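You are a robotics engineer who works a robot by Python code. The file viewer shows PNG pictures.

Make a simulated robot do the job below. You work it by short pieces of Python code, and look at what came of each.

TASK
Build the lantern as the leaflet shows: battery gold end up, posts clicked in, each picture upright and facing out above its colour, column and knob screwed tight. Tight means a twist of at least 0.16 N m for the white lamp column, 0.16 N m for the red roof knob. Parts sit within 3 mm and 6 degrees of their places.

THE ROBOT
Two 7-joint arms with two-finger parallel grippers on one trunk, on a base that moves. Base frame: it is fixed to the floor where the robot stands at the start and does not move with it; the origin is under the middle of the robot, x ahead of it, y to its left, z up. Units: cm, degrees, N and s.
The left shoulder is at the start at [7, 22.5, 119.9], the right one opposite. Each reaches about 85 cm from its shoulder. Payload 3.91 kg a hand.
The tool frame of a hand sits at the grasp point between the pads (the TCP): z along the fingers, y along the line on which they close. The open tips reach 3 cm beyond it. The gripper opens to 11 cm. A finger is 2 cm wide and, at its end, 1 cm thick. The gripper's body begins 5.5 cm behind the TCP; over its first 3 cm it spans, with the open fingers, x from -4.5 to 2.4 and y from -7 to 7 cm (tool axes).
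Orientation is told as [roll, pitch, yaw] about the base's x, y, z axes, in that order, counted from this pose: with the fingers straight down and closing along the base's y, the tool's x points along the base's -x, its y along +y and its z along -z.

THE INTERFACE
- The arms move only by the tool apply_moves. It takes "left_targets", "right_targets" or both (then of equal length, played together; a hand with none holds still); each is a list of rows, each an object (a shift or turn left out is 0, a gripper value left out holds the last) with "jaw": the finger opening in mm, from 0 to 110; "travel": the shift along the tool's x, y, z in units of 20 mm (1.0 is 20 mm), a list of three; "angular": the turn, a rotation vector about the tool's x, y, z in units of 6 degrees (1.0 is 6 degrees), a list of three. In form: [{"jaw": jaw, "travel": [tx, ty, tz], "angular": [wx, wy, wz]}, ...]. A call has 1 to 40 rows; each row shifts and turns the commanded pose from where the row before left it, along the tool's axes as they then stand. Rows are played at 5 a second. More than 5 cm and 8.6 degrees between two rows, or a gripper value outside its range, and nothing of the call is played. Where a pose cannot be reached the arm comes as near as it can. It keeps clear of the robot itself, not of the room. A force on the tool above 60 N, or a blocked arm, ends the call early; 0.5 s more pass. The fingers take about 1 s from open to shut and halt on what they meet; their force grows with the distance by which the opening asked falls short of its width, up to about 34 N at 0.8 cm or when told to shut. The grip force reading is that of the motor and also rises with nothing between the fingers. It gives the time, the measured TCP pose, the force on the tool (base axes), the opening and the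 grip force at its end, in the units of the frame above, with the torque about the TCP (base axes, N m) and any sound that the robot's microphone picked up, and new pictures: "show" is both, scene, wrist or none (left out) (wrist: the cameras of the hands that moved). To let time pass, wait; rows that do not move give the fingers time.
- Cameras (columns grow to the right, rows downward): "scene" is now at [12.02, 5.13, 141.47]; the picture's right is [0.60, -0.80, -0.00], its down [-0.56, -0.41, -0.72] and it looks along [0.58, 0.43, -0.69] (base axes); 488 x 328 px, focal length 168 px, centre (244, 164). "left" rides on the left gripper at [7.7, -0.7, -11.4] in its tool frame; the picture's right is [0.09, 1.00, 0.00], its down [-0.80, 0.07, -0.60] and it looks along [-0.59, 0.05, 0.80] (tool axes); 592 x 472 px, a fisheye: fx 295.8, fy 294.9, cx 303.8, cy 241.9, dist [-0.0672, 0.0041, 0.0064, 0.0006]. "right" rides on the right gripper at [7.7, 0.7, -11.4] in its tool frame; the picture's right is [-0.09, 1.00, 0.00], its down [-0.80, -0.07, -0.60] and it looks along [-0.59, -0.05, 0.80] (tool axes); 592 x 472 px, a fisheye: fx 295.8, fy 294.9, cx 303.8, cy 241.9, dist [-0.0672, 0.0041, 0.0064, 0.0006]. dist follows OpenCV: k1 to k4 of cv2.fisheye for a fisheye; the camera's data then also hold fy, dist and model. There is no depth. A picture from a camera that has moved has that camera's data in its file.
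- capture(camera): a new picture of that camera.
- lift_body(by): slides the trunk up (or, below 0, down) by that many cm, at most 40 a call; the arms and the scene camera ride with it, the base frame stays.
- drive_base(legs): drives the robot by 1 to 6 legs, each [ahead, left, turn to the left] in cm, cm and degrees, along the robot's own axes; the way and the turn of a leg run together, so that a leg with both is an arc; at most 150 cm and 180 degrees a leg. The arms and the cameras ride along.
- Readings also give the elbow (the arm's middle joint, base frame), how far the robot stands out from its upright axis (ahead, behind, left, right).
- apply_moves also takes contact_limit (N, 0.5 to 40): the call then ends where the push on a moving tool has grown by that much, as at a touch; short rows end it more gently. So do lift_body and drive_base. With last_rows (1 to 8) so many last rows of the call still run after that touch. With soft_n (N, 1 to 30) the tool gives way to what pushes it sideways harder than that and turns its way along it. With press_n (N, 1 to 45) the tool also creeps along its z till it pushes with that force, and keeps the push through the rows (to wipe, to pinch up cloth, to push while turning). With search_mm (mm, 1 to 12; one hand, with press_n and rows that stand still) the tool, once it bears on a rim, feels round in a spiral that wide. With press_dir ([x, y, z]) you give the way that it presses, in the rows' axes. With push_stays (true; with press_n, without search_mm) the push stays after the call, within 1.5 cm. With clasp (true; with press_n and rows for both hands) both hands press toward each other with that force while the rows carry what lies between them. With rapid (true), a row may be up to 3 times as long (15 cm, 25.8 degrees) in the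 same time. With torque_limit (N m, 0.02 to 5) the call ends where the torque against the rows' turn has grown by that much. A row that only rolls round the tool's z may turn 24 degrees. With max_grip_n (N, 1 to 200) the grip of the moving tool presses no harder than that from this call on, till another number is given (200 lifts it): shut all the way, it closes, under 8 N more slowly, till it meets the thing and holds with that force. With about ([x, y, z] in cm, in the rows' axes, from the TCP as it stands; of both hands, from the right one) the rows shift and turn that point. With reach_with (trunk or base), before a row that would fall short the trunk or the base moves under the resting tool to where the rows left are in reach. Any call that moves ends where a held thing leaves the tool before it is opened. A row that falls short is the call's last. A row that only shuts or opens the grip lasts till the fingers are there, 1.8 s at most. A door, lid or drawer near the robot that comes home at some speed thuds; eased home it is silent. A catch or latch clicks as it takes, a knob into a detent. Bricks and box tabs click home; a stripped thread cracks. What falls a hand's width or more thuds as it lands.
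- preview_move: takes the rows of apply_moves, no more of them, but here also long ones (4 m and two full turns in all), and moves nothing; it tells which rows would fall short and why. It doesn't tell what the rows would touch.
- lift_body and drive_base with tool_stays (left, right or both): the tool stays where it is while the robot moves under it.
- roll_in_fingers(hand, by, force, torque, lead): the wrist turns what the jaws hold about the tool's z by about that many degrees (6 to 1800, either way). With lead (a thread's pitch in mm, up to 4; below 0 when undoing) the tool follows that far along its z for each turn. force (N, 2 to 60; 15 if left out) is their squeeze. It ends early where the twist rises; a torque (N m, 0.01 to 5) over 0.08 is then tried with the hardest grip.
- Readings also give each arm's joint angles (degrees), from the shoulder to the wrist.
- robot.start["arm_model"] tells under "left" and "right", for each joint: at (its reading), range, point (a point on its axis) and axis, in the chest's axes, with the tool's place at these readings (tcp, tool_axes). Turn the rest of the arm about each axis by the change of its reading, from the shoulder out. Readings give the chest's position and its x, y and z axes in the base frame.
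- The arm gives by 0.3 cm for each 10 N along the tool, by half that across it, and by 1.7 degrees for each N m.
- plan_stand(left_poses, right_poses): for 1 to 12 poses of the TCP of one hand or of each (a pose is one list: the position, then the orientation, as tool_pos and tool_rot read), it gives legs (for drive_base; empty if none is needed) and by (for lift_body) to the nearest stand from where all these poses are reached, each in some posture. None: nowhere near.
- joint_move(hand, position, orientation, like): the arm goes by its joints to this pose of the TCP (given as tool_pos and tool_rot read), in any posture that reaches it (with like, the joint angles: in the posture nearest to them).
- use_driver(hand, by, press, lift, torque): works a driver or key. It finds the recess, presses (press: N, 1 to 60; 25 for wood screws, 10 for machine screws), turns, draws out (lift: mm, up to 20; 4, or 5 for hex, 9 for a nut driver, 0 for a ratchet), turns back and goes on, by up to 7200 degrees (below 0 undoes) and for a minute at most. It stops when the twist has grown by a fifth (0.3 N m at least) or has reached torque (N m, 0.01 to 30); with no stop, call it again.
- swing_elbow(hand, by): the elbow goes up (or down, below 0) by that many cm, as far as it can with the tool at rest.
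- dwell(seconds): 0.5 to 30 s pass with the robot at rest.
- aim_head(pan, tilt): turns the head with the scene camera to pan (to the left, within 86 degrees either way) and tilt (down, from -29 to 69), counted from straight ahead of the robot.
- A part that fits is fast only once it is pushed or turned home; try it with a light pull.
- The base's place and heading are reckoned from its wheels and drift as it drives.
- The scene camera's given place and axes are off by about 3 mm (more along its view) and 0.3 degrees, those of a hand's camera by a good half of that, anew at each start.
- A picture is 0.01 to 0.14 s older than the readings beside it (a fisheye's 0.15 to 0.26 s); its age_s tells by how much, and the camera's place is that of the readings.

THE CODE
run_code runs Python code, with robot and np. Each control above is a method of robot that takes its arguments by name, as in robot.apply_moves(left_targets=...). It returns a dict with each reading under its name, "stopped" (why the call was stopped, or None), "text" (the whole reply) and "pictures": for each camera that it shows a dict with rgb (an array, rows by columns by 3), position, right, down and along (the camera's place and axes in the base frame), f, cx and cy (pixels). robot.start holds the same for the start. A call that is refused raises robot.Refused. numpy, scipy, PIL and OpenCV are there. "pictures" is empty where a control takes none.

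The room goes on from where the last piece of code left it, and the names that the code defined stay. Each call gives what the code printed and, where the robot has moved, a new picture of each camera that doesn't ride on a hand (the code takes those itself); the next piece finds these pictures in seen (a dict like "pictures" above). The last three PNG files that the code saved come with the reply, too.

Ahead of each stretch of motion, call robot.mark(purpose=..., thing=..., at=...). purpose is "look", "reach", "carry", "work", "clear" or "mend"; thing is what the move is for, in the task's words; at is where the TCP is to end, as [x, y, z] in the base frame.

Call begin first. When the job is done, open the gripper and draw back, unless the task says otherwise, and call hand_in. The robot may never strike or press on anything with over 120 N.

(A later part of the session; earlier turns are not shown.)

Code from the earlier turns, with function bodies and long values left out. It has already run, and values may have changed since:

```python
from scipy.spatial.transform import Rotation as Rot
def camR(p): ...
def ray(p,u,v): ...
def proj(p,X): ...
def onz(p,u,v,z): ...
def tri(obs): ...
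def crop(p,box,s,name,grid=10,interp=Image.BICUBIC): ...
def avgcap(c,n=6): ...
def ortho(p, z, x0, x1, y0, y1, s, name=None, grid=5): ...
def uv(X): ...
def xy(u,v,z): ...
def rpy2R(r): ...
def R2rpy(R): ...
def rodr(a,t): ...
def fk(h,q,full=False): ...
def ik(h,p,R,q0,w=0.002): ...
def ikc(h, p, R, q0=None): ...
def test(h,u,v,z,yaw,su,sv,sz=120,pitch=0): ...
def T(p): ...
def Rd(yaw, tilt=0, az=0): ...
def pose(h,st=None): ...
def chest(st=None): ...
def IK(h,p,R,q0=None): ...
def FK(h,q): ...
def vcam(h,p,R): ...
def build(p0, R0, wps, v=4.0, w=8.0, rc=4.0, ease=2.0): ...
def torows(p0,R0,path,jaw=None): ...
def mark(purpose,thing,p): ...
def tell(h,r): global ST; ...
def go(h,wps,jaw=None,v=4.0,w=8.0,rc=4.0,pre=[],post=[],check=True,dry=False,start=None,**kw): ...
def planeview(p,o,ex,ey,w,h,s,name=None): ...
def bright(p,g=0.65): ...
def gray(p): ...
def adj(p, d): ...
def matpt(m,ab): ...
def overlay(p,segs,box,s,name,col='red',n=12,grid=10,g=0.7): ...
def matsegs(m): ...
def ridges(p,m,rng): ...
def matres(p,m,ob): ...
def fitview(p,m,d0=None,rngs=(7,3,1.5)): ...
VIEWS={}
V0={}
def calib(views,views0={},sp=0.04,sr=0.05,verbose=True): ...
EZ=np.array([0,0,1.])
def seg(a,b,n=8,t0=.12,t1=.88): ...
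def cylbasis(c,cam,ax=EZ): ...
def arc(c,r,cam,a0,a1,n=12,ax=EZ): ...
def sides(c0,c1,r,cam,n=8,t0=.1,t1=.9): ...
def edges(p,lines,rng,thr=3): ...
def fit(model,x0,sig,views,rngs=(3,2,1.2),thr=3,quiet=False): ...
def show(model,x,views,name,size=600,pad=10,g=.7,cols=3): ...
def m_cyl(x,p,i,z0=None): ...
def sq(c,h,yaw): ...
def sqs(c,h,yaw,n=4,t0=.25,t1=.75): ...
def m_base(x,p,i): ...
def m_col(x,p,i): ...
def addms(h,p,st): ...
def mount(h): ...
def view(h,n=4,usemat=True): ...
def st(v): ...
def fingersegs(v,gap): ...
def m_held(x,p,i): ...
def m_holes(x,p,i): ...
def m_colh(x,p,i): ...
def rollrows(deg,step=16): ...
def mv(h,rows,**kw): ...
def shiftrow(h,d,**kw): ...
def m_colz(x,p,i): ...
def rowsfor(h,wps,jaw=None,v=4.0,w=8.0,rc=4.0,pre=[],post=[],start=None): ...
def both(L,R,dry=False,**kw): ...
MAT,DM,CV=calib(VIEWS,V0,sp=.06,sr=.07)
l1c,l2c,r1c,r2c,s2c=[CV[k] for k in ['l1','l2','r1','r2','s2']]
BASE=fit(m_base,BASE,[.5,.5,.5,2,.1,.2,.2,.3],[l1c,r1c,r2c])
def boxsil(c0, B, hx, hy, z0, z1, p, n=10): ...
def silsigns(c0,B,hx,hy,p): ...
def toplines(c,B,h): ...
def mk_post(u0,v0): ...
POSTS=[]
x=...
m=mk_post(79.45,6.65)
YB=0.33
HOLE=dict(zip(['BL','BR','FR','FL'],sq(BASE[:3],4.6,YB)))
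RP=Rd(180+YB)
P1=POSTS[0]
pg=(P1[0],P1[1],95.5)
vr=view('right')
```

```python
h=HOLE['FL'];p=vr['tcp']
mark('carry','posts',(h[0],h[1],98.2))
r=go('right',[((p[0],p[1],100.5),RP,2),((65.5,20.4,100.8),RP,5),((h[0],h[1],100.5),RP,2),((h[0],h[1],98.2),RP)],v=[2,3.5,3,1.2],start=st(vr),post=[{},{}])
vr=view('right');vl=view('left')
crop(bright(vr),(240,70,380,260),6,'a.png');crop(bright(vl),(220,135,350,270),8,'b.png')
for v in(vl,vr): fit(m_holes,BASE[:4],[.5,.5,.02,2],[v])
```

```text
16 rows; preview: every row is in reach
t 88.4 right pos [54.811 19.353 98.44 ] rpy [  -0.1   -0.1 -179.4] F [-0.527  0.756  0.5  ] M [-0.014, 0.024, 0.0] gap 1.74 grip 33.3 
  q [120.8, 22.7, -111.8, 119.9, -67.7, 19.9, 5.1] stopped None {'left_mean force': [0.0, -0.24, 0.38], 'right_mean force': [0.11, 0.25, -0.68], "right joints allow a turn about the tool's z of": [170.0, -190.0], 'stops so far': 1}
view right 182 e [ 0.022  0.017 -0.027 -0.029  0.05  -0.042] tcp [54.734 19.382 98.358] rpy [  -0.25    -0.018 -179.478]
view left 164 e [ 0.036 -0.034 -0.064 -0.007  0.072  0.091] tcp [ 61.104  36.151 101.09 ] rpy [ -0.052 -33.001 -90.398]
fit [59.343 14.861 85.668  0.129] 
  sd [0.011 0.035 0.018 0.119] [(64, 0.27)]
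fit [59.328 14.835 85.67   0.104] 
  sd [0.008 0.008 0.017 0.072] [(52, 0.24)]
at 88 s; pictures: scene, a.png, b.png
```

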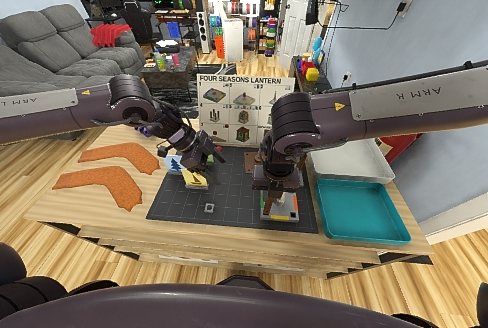

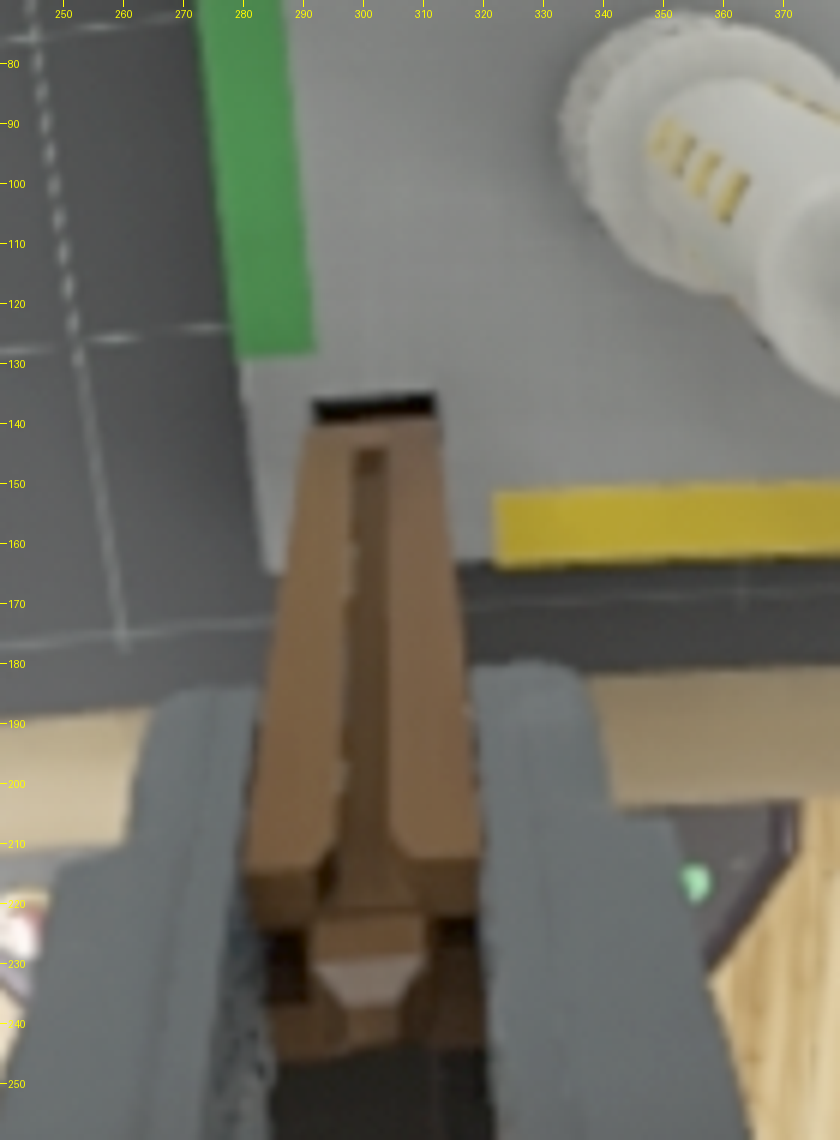

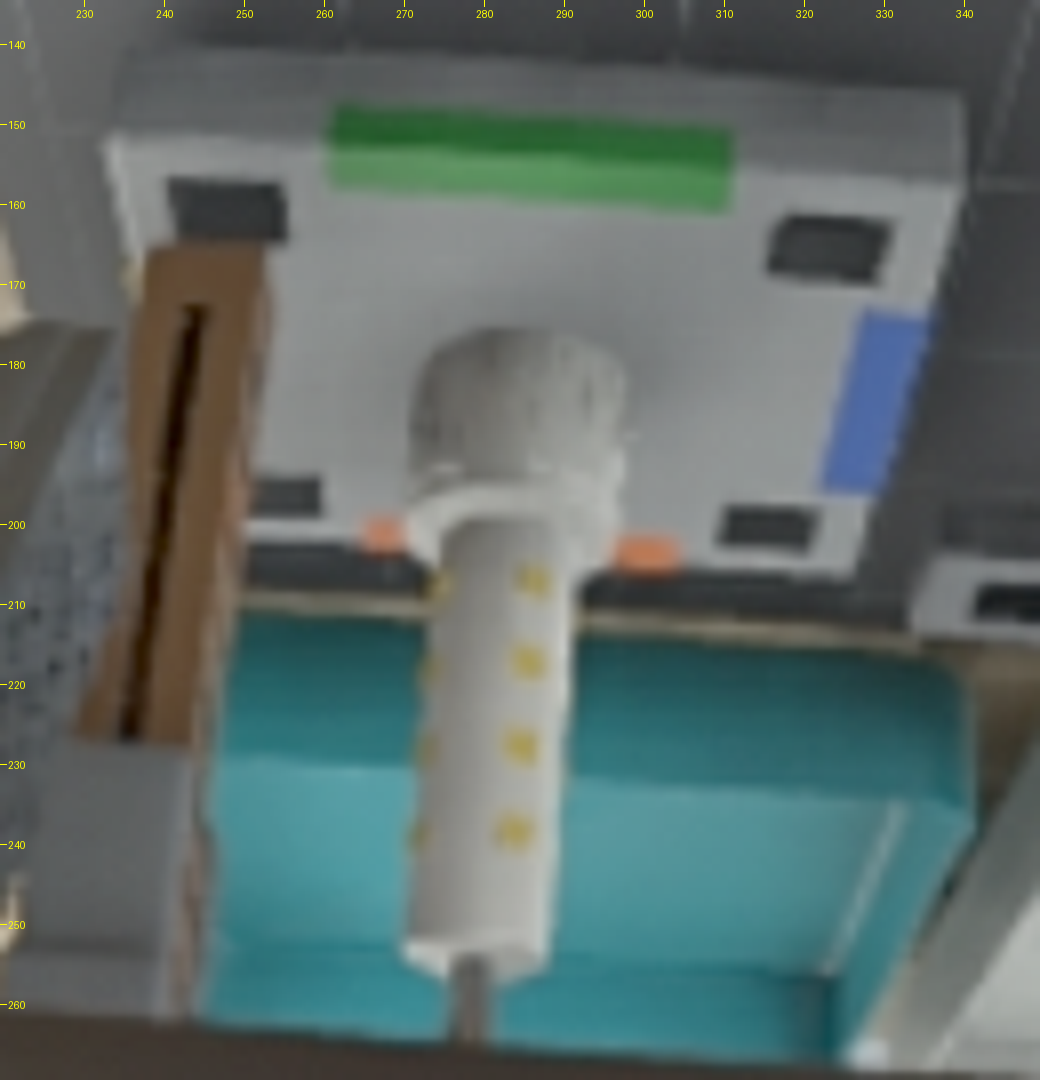

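```python
def lean(lx,ly,yaw):
    return Rot.from_rotvec([-ly,lx,0]).as_matrix()@rodr(EZ,np.radians(yaw))
def mk_hpost(c0,L=11.6,top2=-3.6):
    def m(x,p,i):
        # x: foot centre(3), lean(2), yaw, length
        B=lean(x[3],x[4],x[5]);f=np.array(x[:3]);c=f+B[:,2]*x[6];h=.9
        sg=silsigns(c0,np.eye(3),.9,.9,p)
        if i==0:
            return [seg(c+B@[a*h,b*h,-4],c+B@[a*h,b*h,-x[6]+.5],12,0,1) for a,b in sg]+[seg(c+B@[h,b*h,-.3],c+B@[h,b*h,-2.5],5,0,1) for b in(1,-1)]+[seg(f+B@[h,-h,0],f+B@[h,h,0],6,.2,.8)]+[seg(c+B@[a*h,b*h,0],c+B@[a*h,b*.4,0],4,.2,.8) for a in(1,-1) for b in(1,-1)]
        return [seg(c+B@[a*h,b*h,top2],c+B@[a*h,b*h,-x[6]+.5],12,0,1) for a,b in sg]+[seg(f+B@[-h,h,0],f+B@[h,h,0],6,.2,.8)]+[seg(c+B@[a*.2,h,top2],c+B@[a*.2,h,-x[6]+1.5],8,0,1) for a in(1,-1)]
    return m
def measpost(hole,name='a.png'):
    global BH
    f0=vr['tcp']+vr['R']@FP;m=mk_hpost(f0)
    x=fit(m,[*f0,0,0,R2rpy(vr['R'])[2]%360-180,PL],[.4,.4,.3,.02,.02,.1,SPL],[vr,vl]);show(m,x,[vr,vl],name,size=800)
    BH=fit(m_holes,BH,[.1,.1,.02,.5],[vr,vl])
    hc=dict(zip(['BL','BR','FR','FL'],sq(BH[:3],4.6,BH[3])))[hole]
    print('foot in tool',vr['R'].T@(x[:3]-vr['tcp']),'hole-foot',hc-x[:3],'lean deg',np.degrees(x[3:5]))
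    return x,hc
FP=np.array([-.08,0,11.5]);PL=11.6;SPL=.3;BH=np.array([59.34,14.84,85.67,.15])
X,hc=measpost('FL')
```

```text
fit [54.707 19.446 86.878  0.002 -0.01   0.506 11.675] 
  sd [0.012 0.012 0.026 0.002 0.002 0.098 0.044] [(51, 0.29), (42, 0.45)]
fit [59.333 14.835 85.66   0.107] 
  sd [0.006 0.008 0.011 0.061] [(52, 0.25), (64, 0.26)]
foot in tool [-0.023 -0.014 11.48 ] hole-foot [ 0.017 -0.02  -1.218] lean deg [ 0.121 -0.592]
at 88 s; pictures: a.png
```

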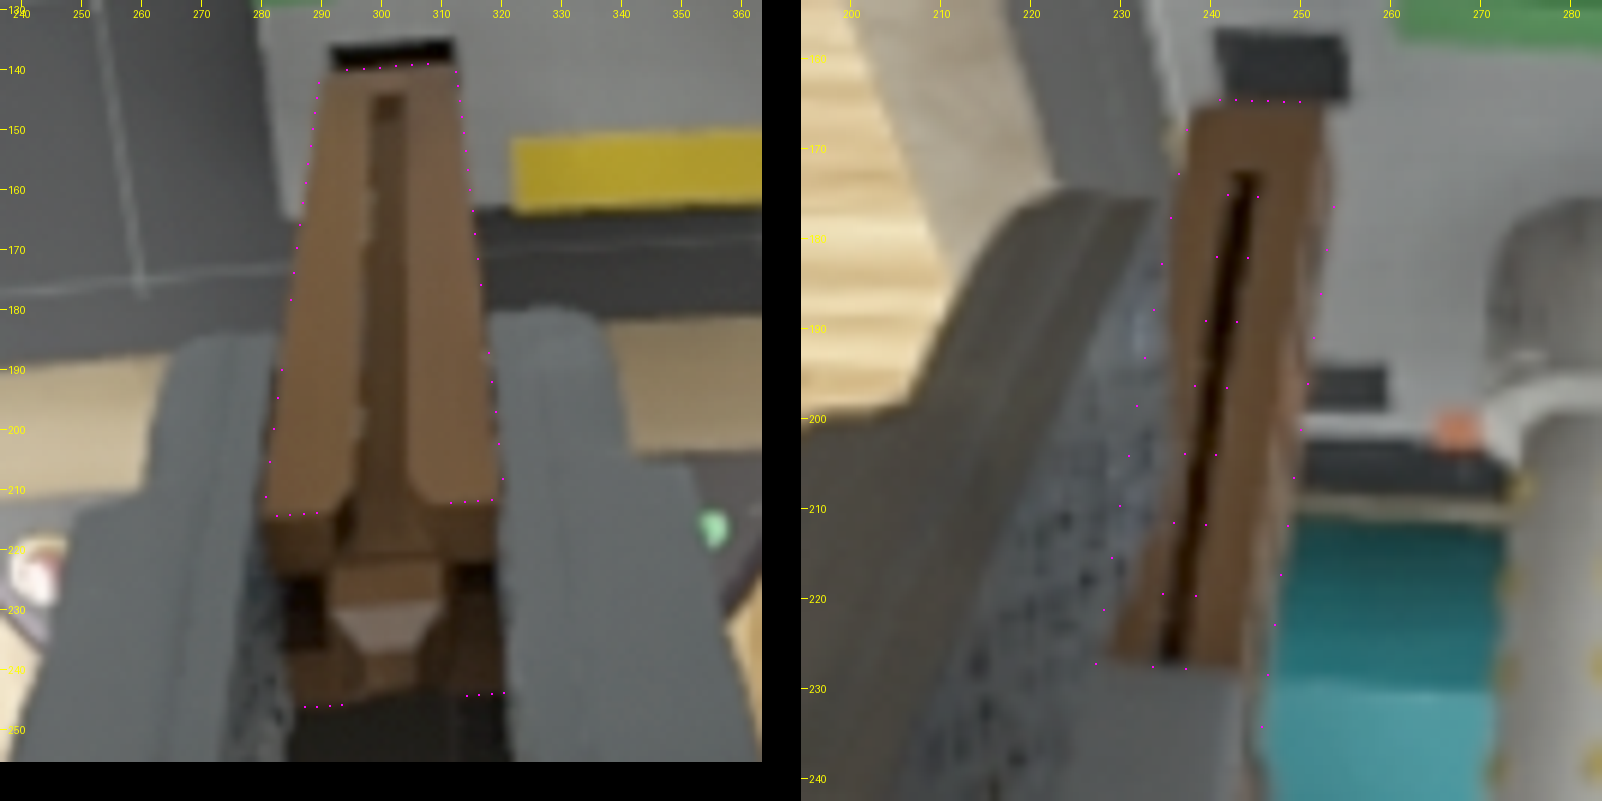

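```python
def aim(v,X,hc,yaw,k=.7):
    # tool pose that puts the held part's foot over hc, upright
    Bc=lean(X[3],X[4],X[5]);dR=Rot.from_matrix(rodr(EZ,np.radians(yaw))@Bc.T).as_rotvec()
    Rg=Rot.from_rotvec(dR*[k,k,1]).as_matrix()@v['R'];ft=v['R'].T@(X[:3]-v['tcp'])
    return np.array(hc)-Rg@ft,Rg
pg,Rg=aim(vr,X,hc,BH[3],.6);print(pg,R2rpy(Rg))
mark('carry','posts',pg-[0,0,1.2])
r=go('right',[(pg+[0,0,.7],Rg,.2),(pg-[0,0,1.4],Rg)],v=.3,start=st(vr),contact_limit=5)
vr=view('right');vl=view('left');FP=np.array([-.02,-.01,11.48]);PL=11.65;SPL=.05
X,hc=measpost('FL')
```

```text
[54.737 19.433 97.14 ] [   0.106    0.052 -179.877]
11 rows; preview: every row is in reach
t 90.9 right pos [54.749 19.431 96.04 ] rpy [   0.2    0.  -179.8] F [ 3.053 -3.372 -1.8  ] M [0.262, 0.056, 0.04] gap 1.74 grip 34.3 
  q [118.1, 21.4, -113.3, 119.4, -66.7, 16.4, 6.1] stopped stopped in row 10 (right hand): the force on the tool changed by as much as was asked; the commanded pose now lies on the row's line, as far along as the tool got {"right joints allow a turn about the tool's z of": [170.0, -190.0], 'heard': 'snap', 'stops so far': 1, 'stopped in row 10 (right hand)': "the force on the tool changed by as much as was asked; the commanded pose now lies on the row's line, as far along as the tool got"}
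view right 169 e [-0.149 -0.118  0.01   0.107  0.014  0.048] tcp [54.768 19.448 96.039] rpy [   0.136    0.044 -179.982]
view left 165 e [ 0.076 -0.06  -0.059 -0.011  0.093  0.079] tcp [ 61.172  36.102 101.05 ] rpy [ -0.078 -32.969 -90.378]
fit [54.702 19.379 84.756  0.009  0.01   0.013 11.554] 
  sd [0.016 0.012 0.028 0.003 0.002 0.098 0.036] [(45, 0.34), (41, 0.33)]
fit [59.336 14.823 85.646  0.108] 
  sd [0.007 0.008 0.011 0.061] [(48, 0.23), (60, 0.31)]
foot in tool [-0.075  0.043 11.282] hole-foot [0.026 0.035 0.89 ] lean deg [0.518 0.551]
at 91 s; pictures: scene, a.png
```

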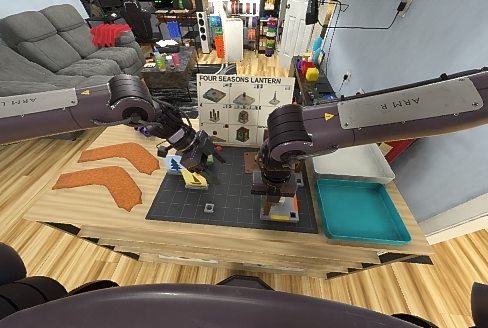

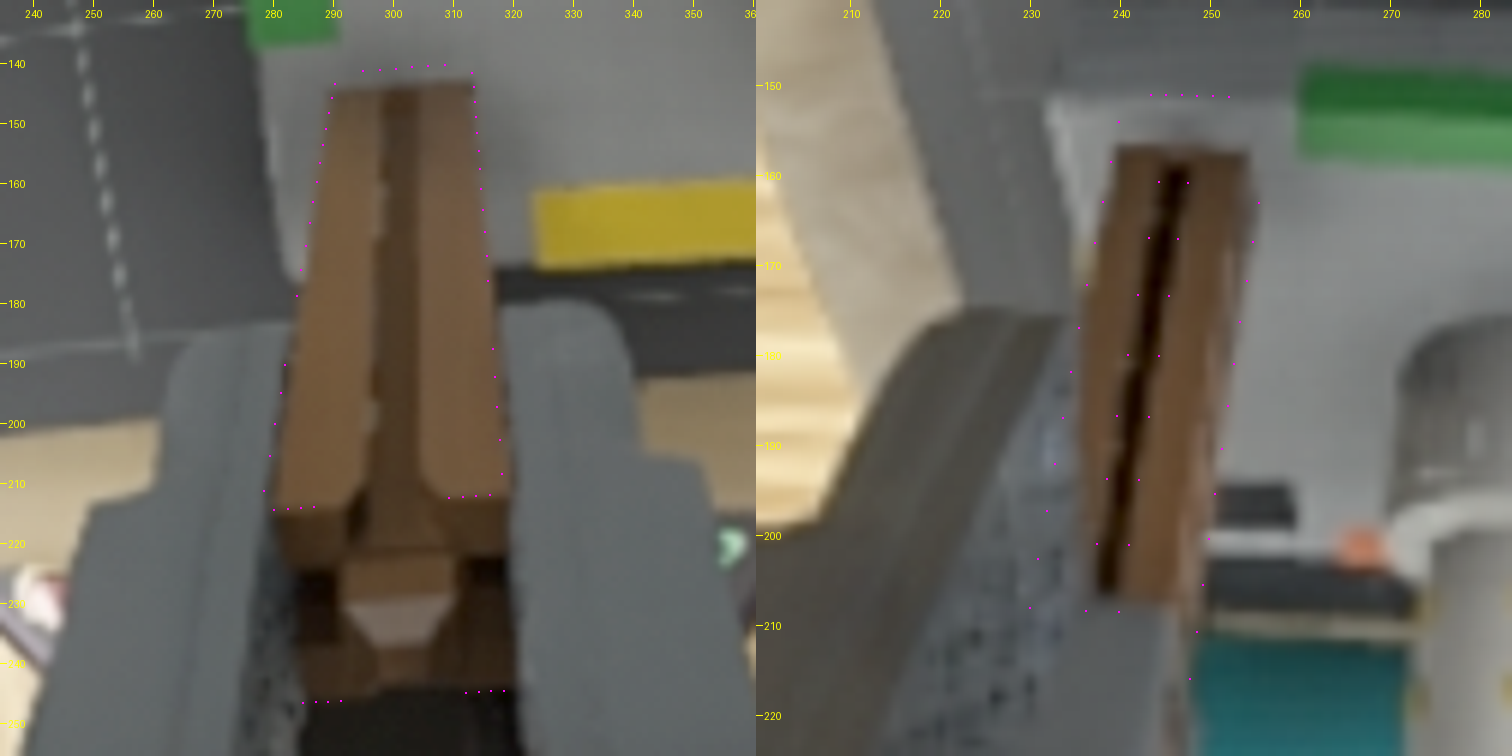

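```python
mark('work','posts',vr['tcp'])
r=mv('right',[{}]*5,press_n=12)
r=mv('right',[{'travel':[0,0,-.125]}]*2+[{},{}],contact_limit=18)
vr=view('right');vl=view('left');crop(bright(vl),(220,135,350,270),8,'b.png')
```

```text
t 92.0 right pos [54.742 19.443 96.04 ] rpy [   0.2    0.  -179.9] F [ 0.951 -2.312 12.5  ] M [-0.024, 0.068, 0.04] gap 1.74 grip 33.7 
  q [117.9, 21.3, -113.3, 119.1, -66.7, 16.5, 5.8] stopped None {'left_mean force': [-0.17, -0.03, -0.07], 'right_mean force': [2.83, -2.62, 11.32], "right joints allow a turn about the tool's z of": [170.0, -190.0], 'stops so far': 1}
t 93.0 right pos [54.739 19.433 96.04 ] rpy [   0.1    0.  -179.9] F [ 2.12  -1.788 -0.2  ] M [0.046, 0.019, -0.01] gap 1.74 grip 33.7 
  q [117.9, 21.5, -113.2, 119.4, -66.8, 16.4, 6.0] stopped None {'left_mean force': [0.11, 0.14, -0.31], 'right_mean force': [2.69, -1.01, -0.72], "right joints allow a turn about the tool's z of": [170.0, -190.0], 'stops so far': 1}
view right 172 e [-0.15  -0.12   0.012  0.101 -0.002  0.065] tcp [54.765 19.452 96.034] rpy [  0.11    0.034 179.99 ]
view left 161 e [ 0.084 -0.055 -0.063 -0.004  0.094  0.078] tcp [ 61.173  36.128 101.062] rpy [ -0.065 -32.97  -90.376]
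at 93 s; pictures: scene, b.png
```

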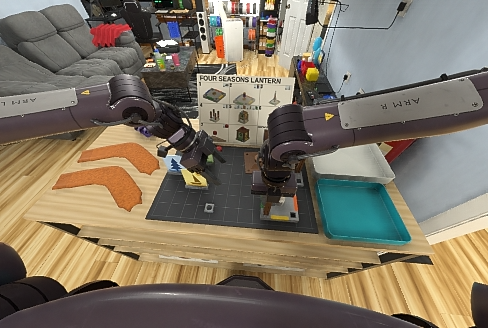

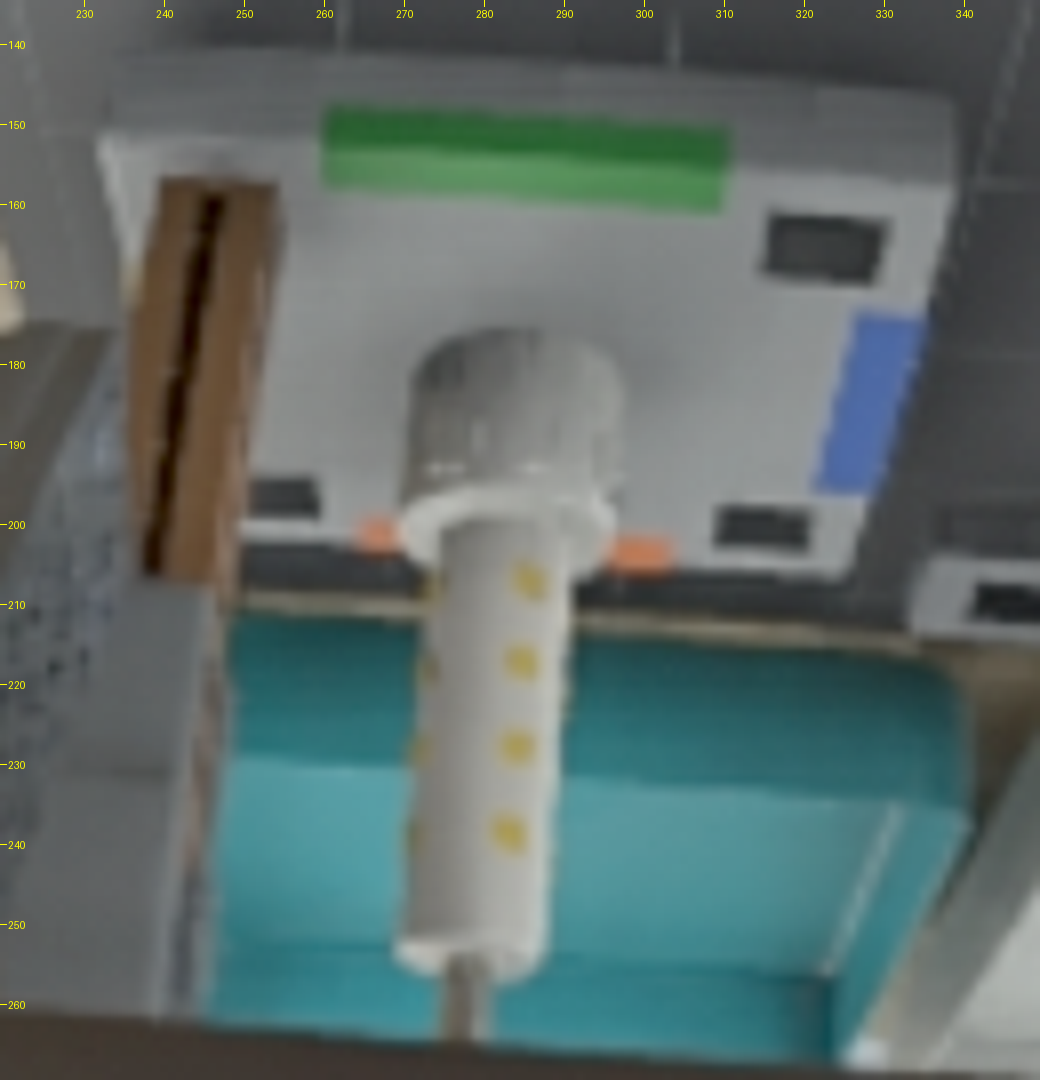

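```python
r=mv('right',[{'travel':[0,0,-.08]},{},{}],contact_limit=8)
vl=view('left');crop(bright(vl),(220,135,350,270),8,'b.png');fit(m_holes,BH,[.1,.01,.3,.5],[vl])
```

```text
t 93.8 right pos [54.64  19.449 96.24 ] rpy [   0.1   -0.1 -179.7] F [ 1.065 -0.275 -7.3  ] M [0.053, 0.007, 0.04] gap 1.74 grip 34.1 
  q [118.0, 21.5, -113.1, 119.6, -66.8, 16.5, 6.0] stopped None {'left_mean force': [-0.36, 0.23, 0.06], 'right_mean force': [2.15, -0.71, -6.2], "right joints allow a turn about the tool's z of": [170.0, -190.0], 'stops so far': 1}
view left 166 e [ 0.098 -0.061 -0.063 -0.001  0.102  0.077] tcp [ 61.179  36.133 101.057] rpy [ -0.056 -32.973 -90.372]
fit [59.279 14.824 85.627  0.251] 
  sd [0.012 0.01  0.015 0.127] [(58, 0.3)]
at 94 s; pictures: scene, b.png
```

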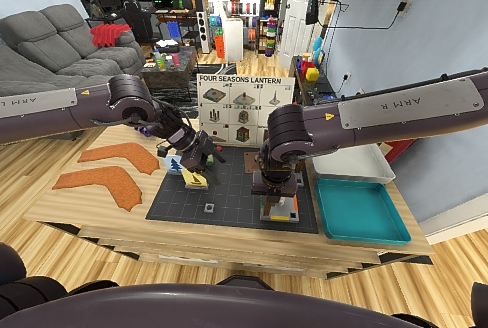

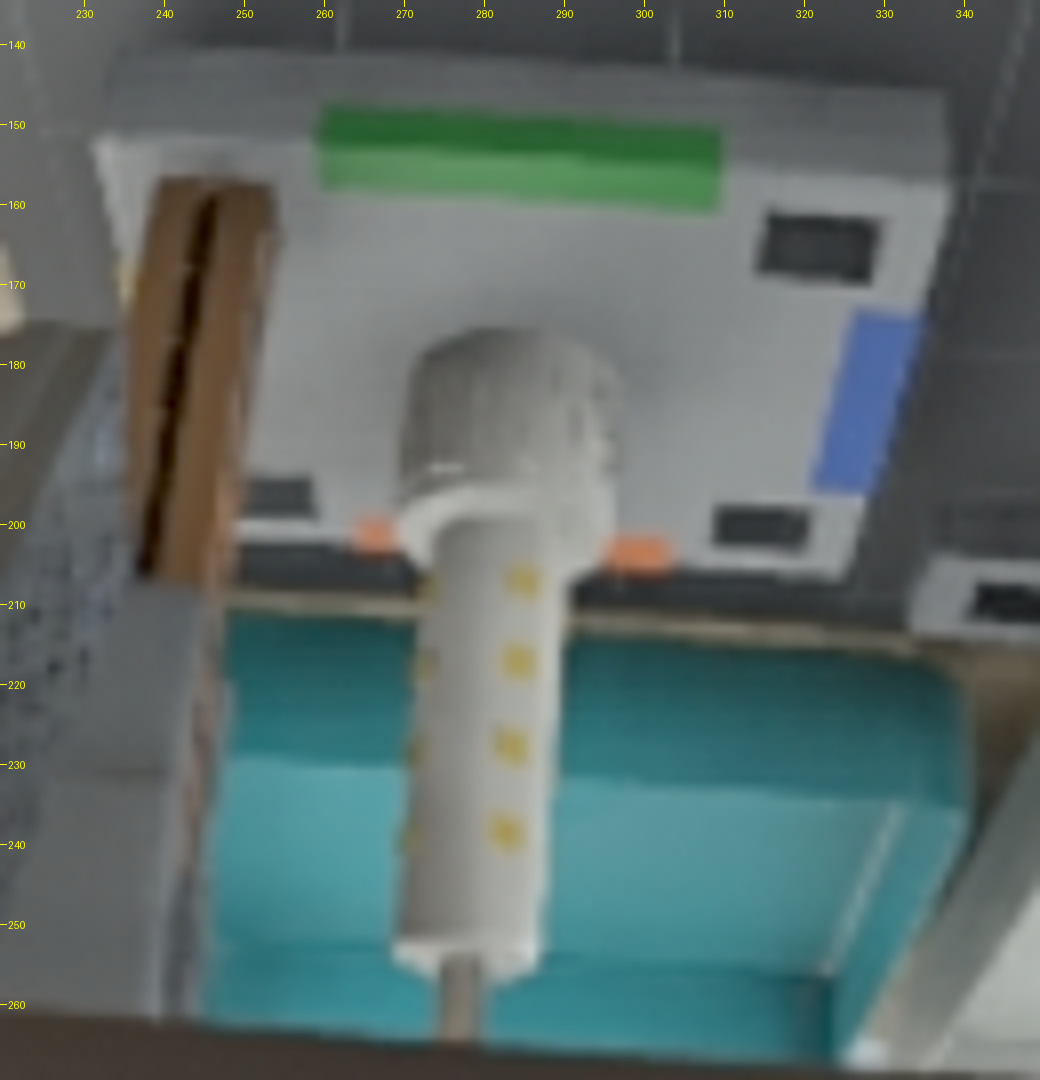

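```python
def fetch_post(k,zc=105):
    global vr
    p,R=pose('right');P_=POSTS[k];pg=np.array([P_[0],P_[1],95.5])
    mark('reach','posts',pg)
    go('right',[((p[0],p[1],zc),RP,2.5),((pg[0],pg[1],104),RP,3.5),(pg,RP)],v=[3,4,2.2],jaw=36,pre=[{'jaw':36}],post=[{},{}])
    vr=view('right')
    print('off',pg-vr['tcp']);crop(bright(vr),(200,80,400,280),4,'a.png');return pg
pg=fetch_post(1)
```

```text
17 rows; preview: every row is in reach
t 98.6 right pos [74.399  6.385 95.61 ] rpy [   0.1    0.4 -179.8] F [-0.434  0.319  0.5  ] M [0.017, -0.015, 0.0] gap 3.64 grip 0.0 
  q [115.8, 23.5, -129.4, 80.6, -65.2, 27.2, -35.1] stopped None {'left_mean force': [-0.08, -0.3, -0.23], 'right_mean force': [-0.2, 0.07, 0.0], "right joints allow a turn about the tool's z of": [210.0, -140.0], 'stops so far': 1}
view right 200 e [-0.164 -0.125  0.058  0.005  0.021 -0.056] tcp [74.376  6.44  95.647] rpy [   0.092    0.428 -179.903]
off [-0.069  0.071 -0.147]
at 99 s; pictures: scene, a.png
```

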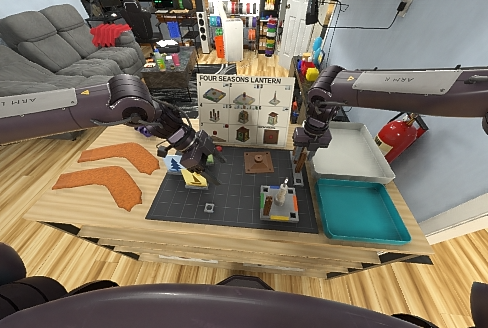

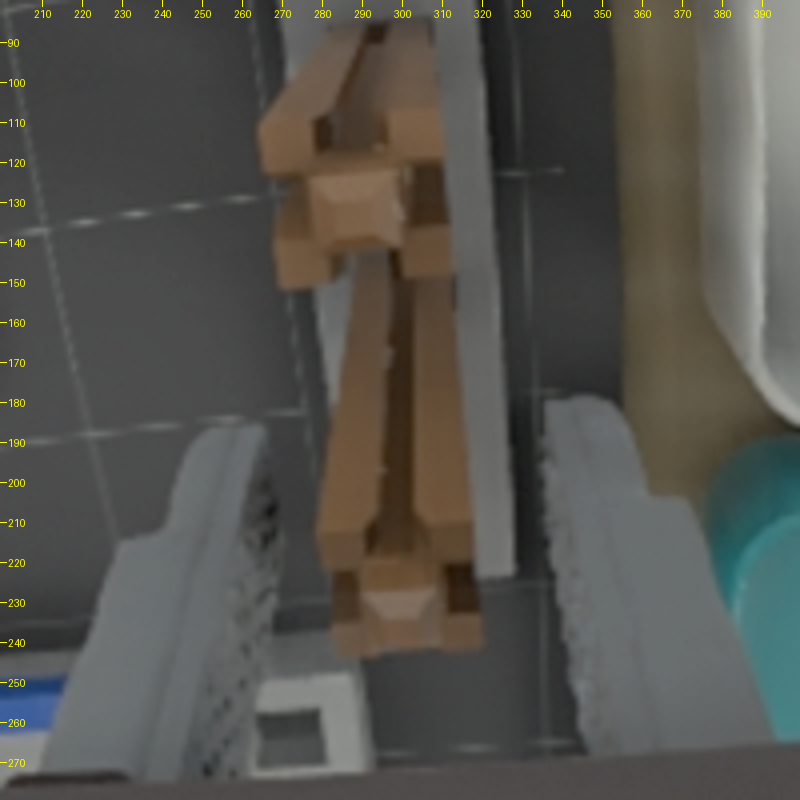

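```python
def holes(): return dict(zip(['BL','BR','FR','FL'],sq([BH[0],BH[1],85.66],4.6,BH[3])))
def carry_post(pg,hole):
    global vr,vl,FP
    h=holes()[hole];Rg=Rd(180+BH[3])
    mark('reach','posts',pg)
    rows=torows(vr['tcp'],vr['R'],[(pg,RP,0)],28)+[{'jaw':0}]
    r=mv('right',rows)
    assert 1.6<r['right_finger_gap']<1.9
    mark('carry','posts',(h[0],h[1],98.1))
    go('right',[((pg[0],pg[1],100.5),RP,2),((h[0],h[1],100.5),Rg,2),((h[0],h[1],98.1),Rg)],v=[2,3.5,1.2],start=(pg,RP),post=[{},{}])
    vr=view('right');vl=view('left')
    return measpost(hole)
BH[0]=59.29
X,hc=carry_post(pg,'FR')
```

```text
t 99.5 right pos [74.203  6.55  95.6  ] rpy [   0.2   -0.2 -179.8] F [-0.853 -0.502  0.2  ] M [-0.038, 0.051, 0.0] gap 1.74 grip 34.3 
  q [115.6, 23.1, -129.5, 80.2, -65.5, 27.7, -35.2] stopped None {"right joints allow a turn about the tool's z of": [210.0, -140.0], 'stops so far': 1}
14 rows; preview: every row is in reach
t 102.4 right pos [54.53  10.357 98.22 ] rpy [   0.2   -0.2 -179.8] F [-0.212  0.778 -0.4  ] M [-0.003, -0.01, -0.02] gap 1.75 grip 34.2 
  q [125.3, 39.2, -118.7, 127.8, -69.8, 18.0, -5.2] stopped None {'left_mean force': [-0.34, -0.24, -0.18], 'right_mean force': [0.49, -0.31, 0.14], "right joints allow a turn about the tool's z of": [180.0, -170.0], 'stops so far': 1}
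view right 159 e [ 0.064 -0.057 -0.048  0.047 -0.028  0.064] tcp [54.548 10.268 98.231] rpy [   0.185   -0.168 -179.907]
view left 165 e [-0.065 -0.048 -0.083  0.006  0.005 -0.041] tcp [ 61.11   36.102 101.071] rpy [ -0.004 -32.979 -90.43 ]
fit [54.66  10.26  86.756 -0.007 -0.006  0.079 11.74 ] 
  sd [0.014 0.012 0.037 0.003 0.002 0.099 0.042] [(39, 0.32), (40, 0.43)]
fit [59.225 14.893 85.664  0.298] 
  sd [0.007 0.008 0.01  0.064] [(53, 0.26), (59, 0.23)]
foot in tool [ 0.146 -0.03  11.475] hole-foot [-0.012  0.009 -1.092] lean deg [-0.401 -0.347]
at 102 s; pictures: scene, a.png
```

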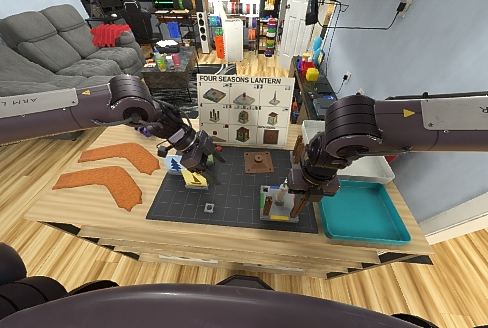

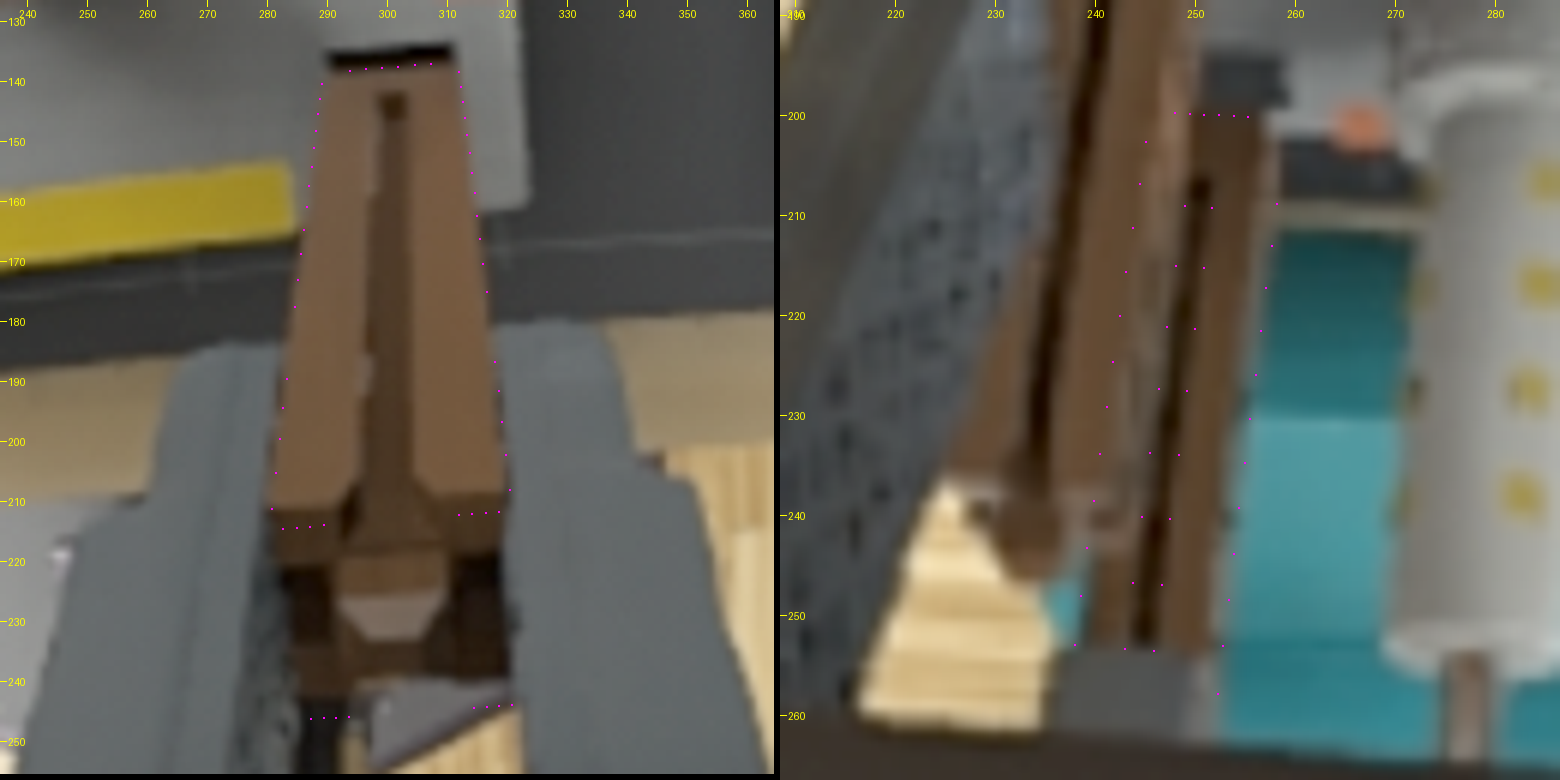

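```python
def measpost(hole,name='a.png'):
    global BH
    f0=vr['tcp']+vr['R']@FP;m=mk_hpost(f0)
    x=fit(m,[*f0,0,0,R2rpy(vr['R'])[2]%360-180,PL],[.4,.4,.3,.02,.02,.1,SPL],[vr,vl],rngs=(4,3,2,1.2));show(m,x,[vr,vl],name,size=800)
    BH=fit(m_holes,BH,[.1,.1,.02,.5],[vr,vl])
    hc=holes()[hole]
    print('foot in tool',vr['R'].T@(x[:3]-vr['tcp']),'hole-foot',hc-x[:3],'lean deg',np.degrees(x[3:5]))
    return x,hc
def insert_post(X,hc,k=.4):
    global vl
    pg,Rg=aim(vr,X,hc,BH[3],k);print(pg,R2rpy(Rg))
    mark('carry','posts',pg-[0,0,1.1])
    r=go('right',[(pg+[0,0,.7],Rg,.2),(pg-[0,0,1.4],Rg)],v=.3,start=st(vr),contact_limit=5)
    d=pg[2]-r['right_tool_pos'][2];print('depth',d)
    if d>.5:
        mark('work','posts',pg-[0,0,1.1])
        r=mv('right',[{}]*4,press_n=12)
        r=mv('right',[{'travel':[0,0,-.15]}]*2+[{},{}],contact_limit=19)
    vl=view('left');crop(bright(vl),(220,135,350,270),8,'b.png')
FP=np.array([.1,0,11.55]);X,hc=measpost('FR')
insert_post(X,hc)
```

```text
fit [54.629 10.237 86.64   0.     0.     0.107 11.631] 
  sd [0.013 0.012 0.025 0.002 0.002 0.098 0.035] [(49, 0.28), (41, 0.3)]
fit [59.224 14.894 85.669  0.3  ] 
  sd [0.007 0.008 0.01  0.065] [(53, 0.28), (59, 0.23)]
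foot in tool [ 0.115 -0.007 11.591] hole-foot [ 0.02   0.032 -0.98 ] lean deg [0.021 0.007]
[54.566 10.299 97.251] [   0.182   -0.16  -179.714]
10 rows; preview: every row is in reach
t 104.8 right pos [54.527 10.265 96.18 ] rpy [   0.2   -0.2 -179.8] F [-0.082 -1.115 -2.1  ] M [0.029, -0.008, 0.02] gap 1.75 grip 34.1 
  q [122.4, 38.6, -120.0, 127.3, -68.4, 14.6, -5.3] stopped stopped in row 10 (right hand): the force on the tool changed by as much as was asked; the commanded pose now lies on the row's line, as far along as the tool got {"right joints allow a turn about the tool's z of": [180.0, -170.0], 'heard': 'snap', 'stops so far': 1, 'stopped in row 10 (right hand)': "the force on the tool changed by as much as was asked; the commanded pose now lies on the row's line, as far along as the tool got"}
depth 1.0711279445881132
t 105.8 right pos [54.529 10.274 96.18 ] rpy [   0.2   -0.2 -179.7] F [-1.385 -3.36  12.1  ] M [-0.043, 0.114, 0.03] gap 1.75 grip 34.0 
  q [122.2, 38.5, -119.9, 126.9, -68.5, 14.6, -5.6] stopped None {'left_mean force': [0.0, -0.01, 0.12], 'right_mean force': [-0.39, -2.59, 11.11], "right joints allow a turn about the tool's z of": [180.0, -170.0], 'stops so far': 1}
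t 107.0 right pos [54.51 10.32 96.2 ] rpy [   0.3   -0.2 -179.8] F [-0.132 -1.309 -4.9  ] M [-0.051, 0.044, -0.03] gap 1.75 grip 34.3 
  q [122.3, 38.5, -119.7, 127.3, -68.6, 14.6, -5.1] stopped None {'left_mean force': [-0.26, -0.02, 0.09], 'right_mean force': [-0.19, -1.6, -3.53], "right joints allow a turn about the tool's z of": [180.0, -170.0], 'stops so far': 1}
view left 166 e [-0.051 -0.04  -0.074  0.017  0.014 -0.048] tcp [ 61.137  36.069 101.089] rpy [ -0.017 -32.952 -90.42 ]
at 107 s; pictures: scene, a.png, b.png
```

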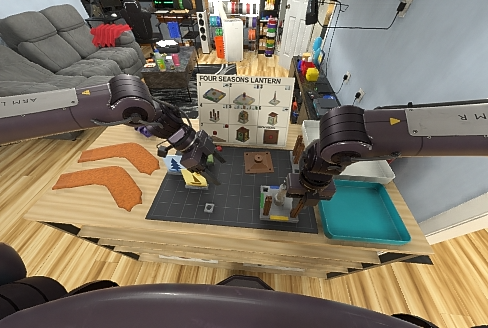

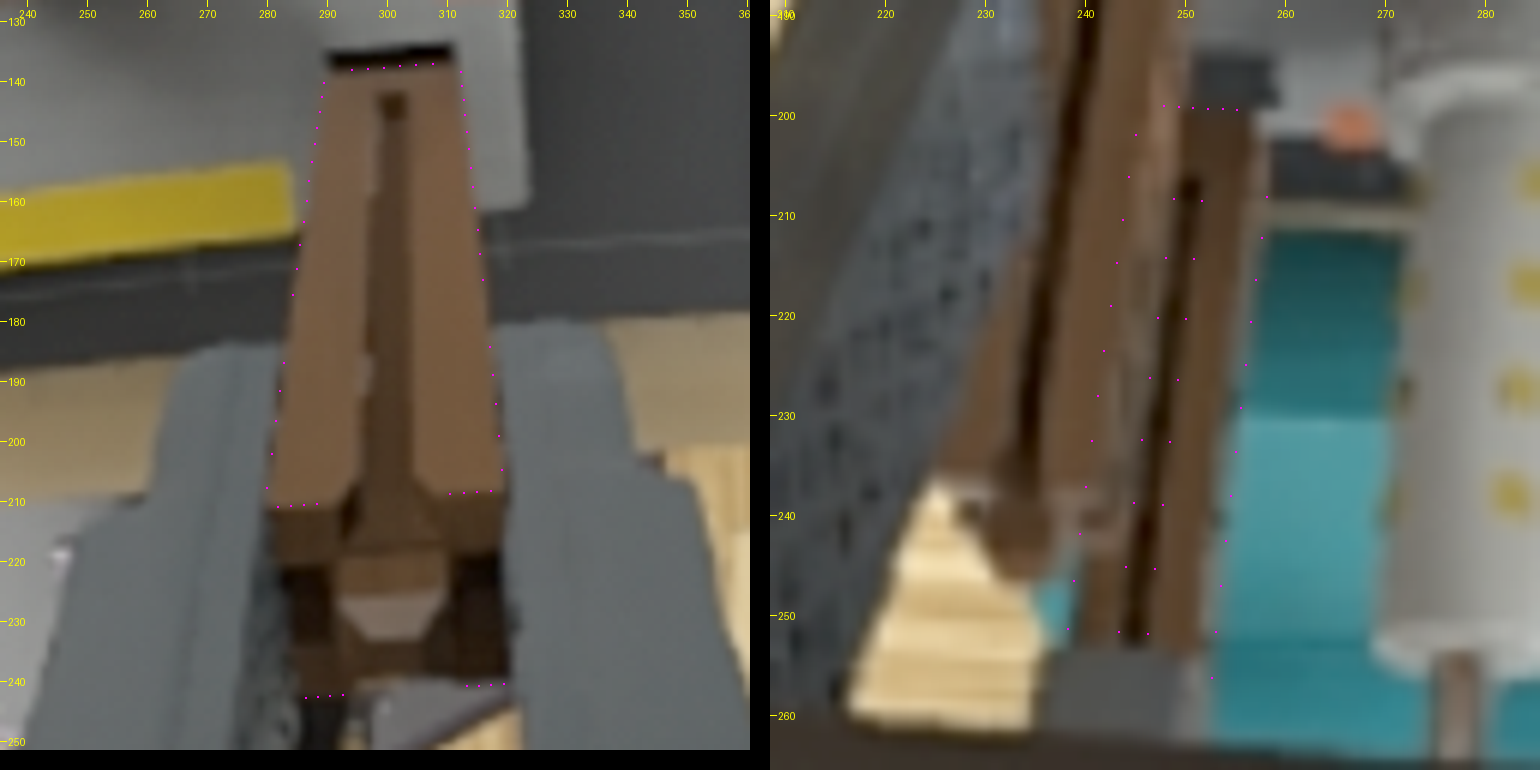

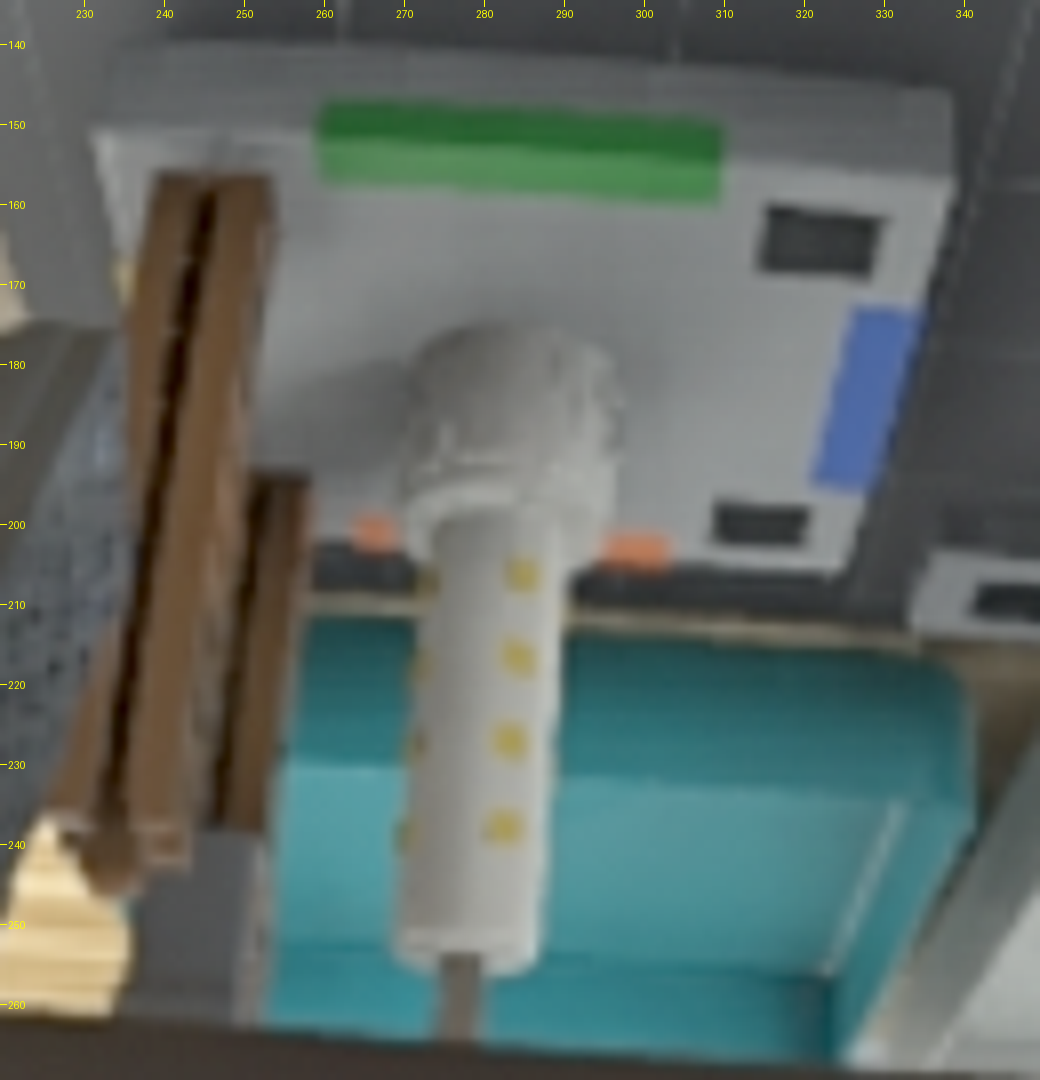

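```python
pg=fetch_post(2,103.5)
assert np.abs(pg-vr['tcp']).max()<.5
FP=np.array([0,0,11.5])
X,hc=carry_post(pg,'BL')
```

```text
17 rows; preview: every row is in reach
t 111.8 right pos [79.265  6.47  95.61 ] rpy [  -0.2   -0.2 -179.8] F [-0.678  0.175  0.2  ] M [0.0, 0.041, -0.03] gap 3.64 grip 0.2 
  q [111.6, 15.0, -132.6, 63.1, -65.3, 34.9, -42.2] stopped None {'left_mean force': [0.01, 0.18, -0.23], 'right_mean force': [-0.12, 0.12, 0.02], "right joints allow a turn about the tool's z of": [220.0, -140.0], 'stops so far': 1}
view right 160 e [ 0.014 -0.009 -0.026 -0.096 -0.016 -0.05 ] tcp [79.325  6.528 95.645] rpy [  -0.278   -0.084 -179.876]
off [-0.218  0.009 -0.145]
t 112.7 right pos [79.04   6.559 95.38 ] rpy [   0.2   -0.2 -179.3] F [-0.828 -0.406 -0.9  ] M [0.012, 0.007, 0.01] gap 1.76 grip 33.9 
  q [111.8, 15.0, -132.6, 63.8, -65.4, 34.3, -42.2] stopped None {"right joints allow a turn about the tool's z of": [220.0, -140.0], 'stops so far': 1}
14 rows; preview: every row is in reach
t 115.6 right pos [63.558 19.466 97.93 ] rpy [   0.2   -0.2 -179.4] F [ 0.122  0.072 -0.6  ] M [-0.005, 0.022, -0.02] gap 1.74 grip 33.8 
  q [116.6, 18.0, -114.1, 100.0, -70.7, 22.0, -10.2] stopped None {'left_mean force': [0.2, 0.18, 0.02], 'right_mean force': [0.28, 0.14, -0.89], "right joints allow a turn about the tool's z of": [180.0, -180.0], 'stops so far': 1}
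view right 213 e [ 0.018 -0.09   0.036 -0.018  0.033 -0.008] tcp [63.529 19.539 98.016] rpy [   0.238   -0.082 -179.369]
view left 167 e [ 0.009 -0.041  0.016  0.005 -0.05   0.068] tcp [ 61.114  36.15  101.06 ] rpy [ -0.024 -33.008 -90.39 ]
fit [63.619 19.465 86.51   0.001  0.008  0.614 11.61 ] 
  sd [0.011 0.012 0.023 0.002 0.002 0.097 0.033] [(54, 0.34), (46, 0.36)]
fit [59.224 14.912 85.668  0.095] 
  sd [0.009 0.013 0.013 0.085] [(43, 0.46), (43, 0.28)]
foot in tool [ 0.105  0.027 11.506] hole-foot [ 0.197  0.055 -0.85 ] lean deg [0.033 0.455]
at 116 s; pictures: scene, a.png
```

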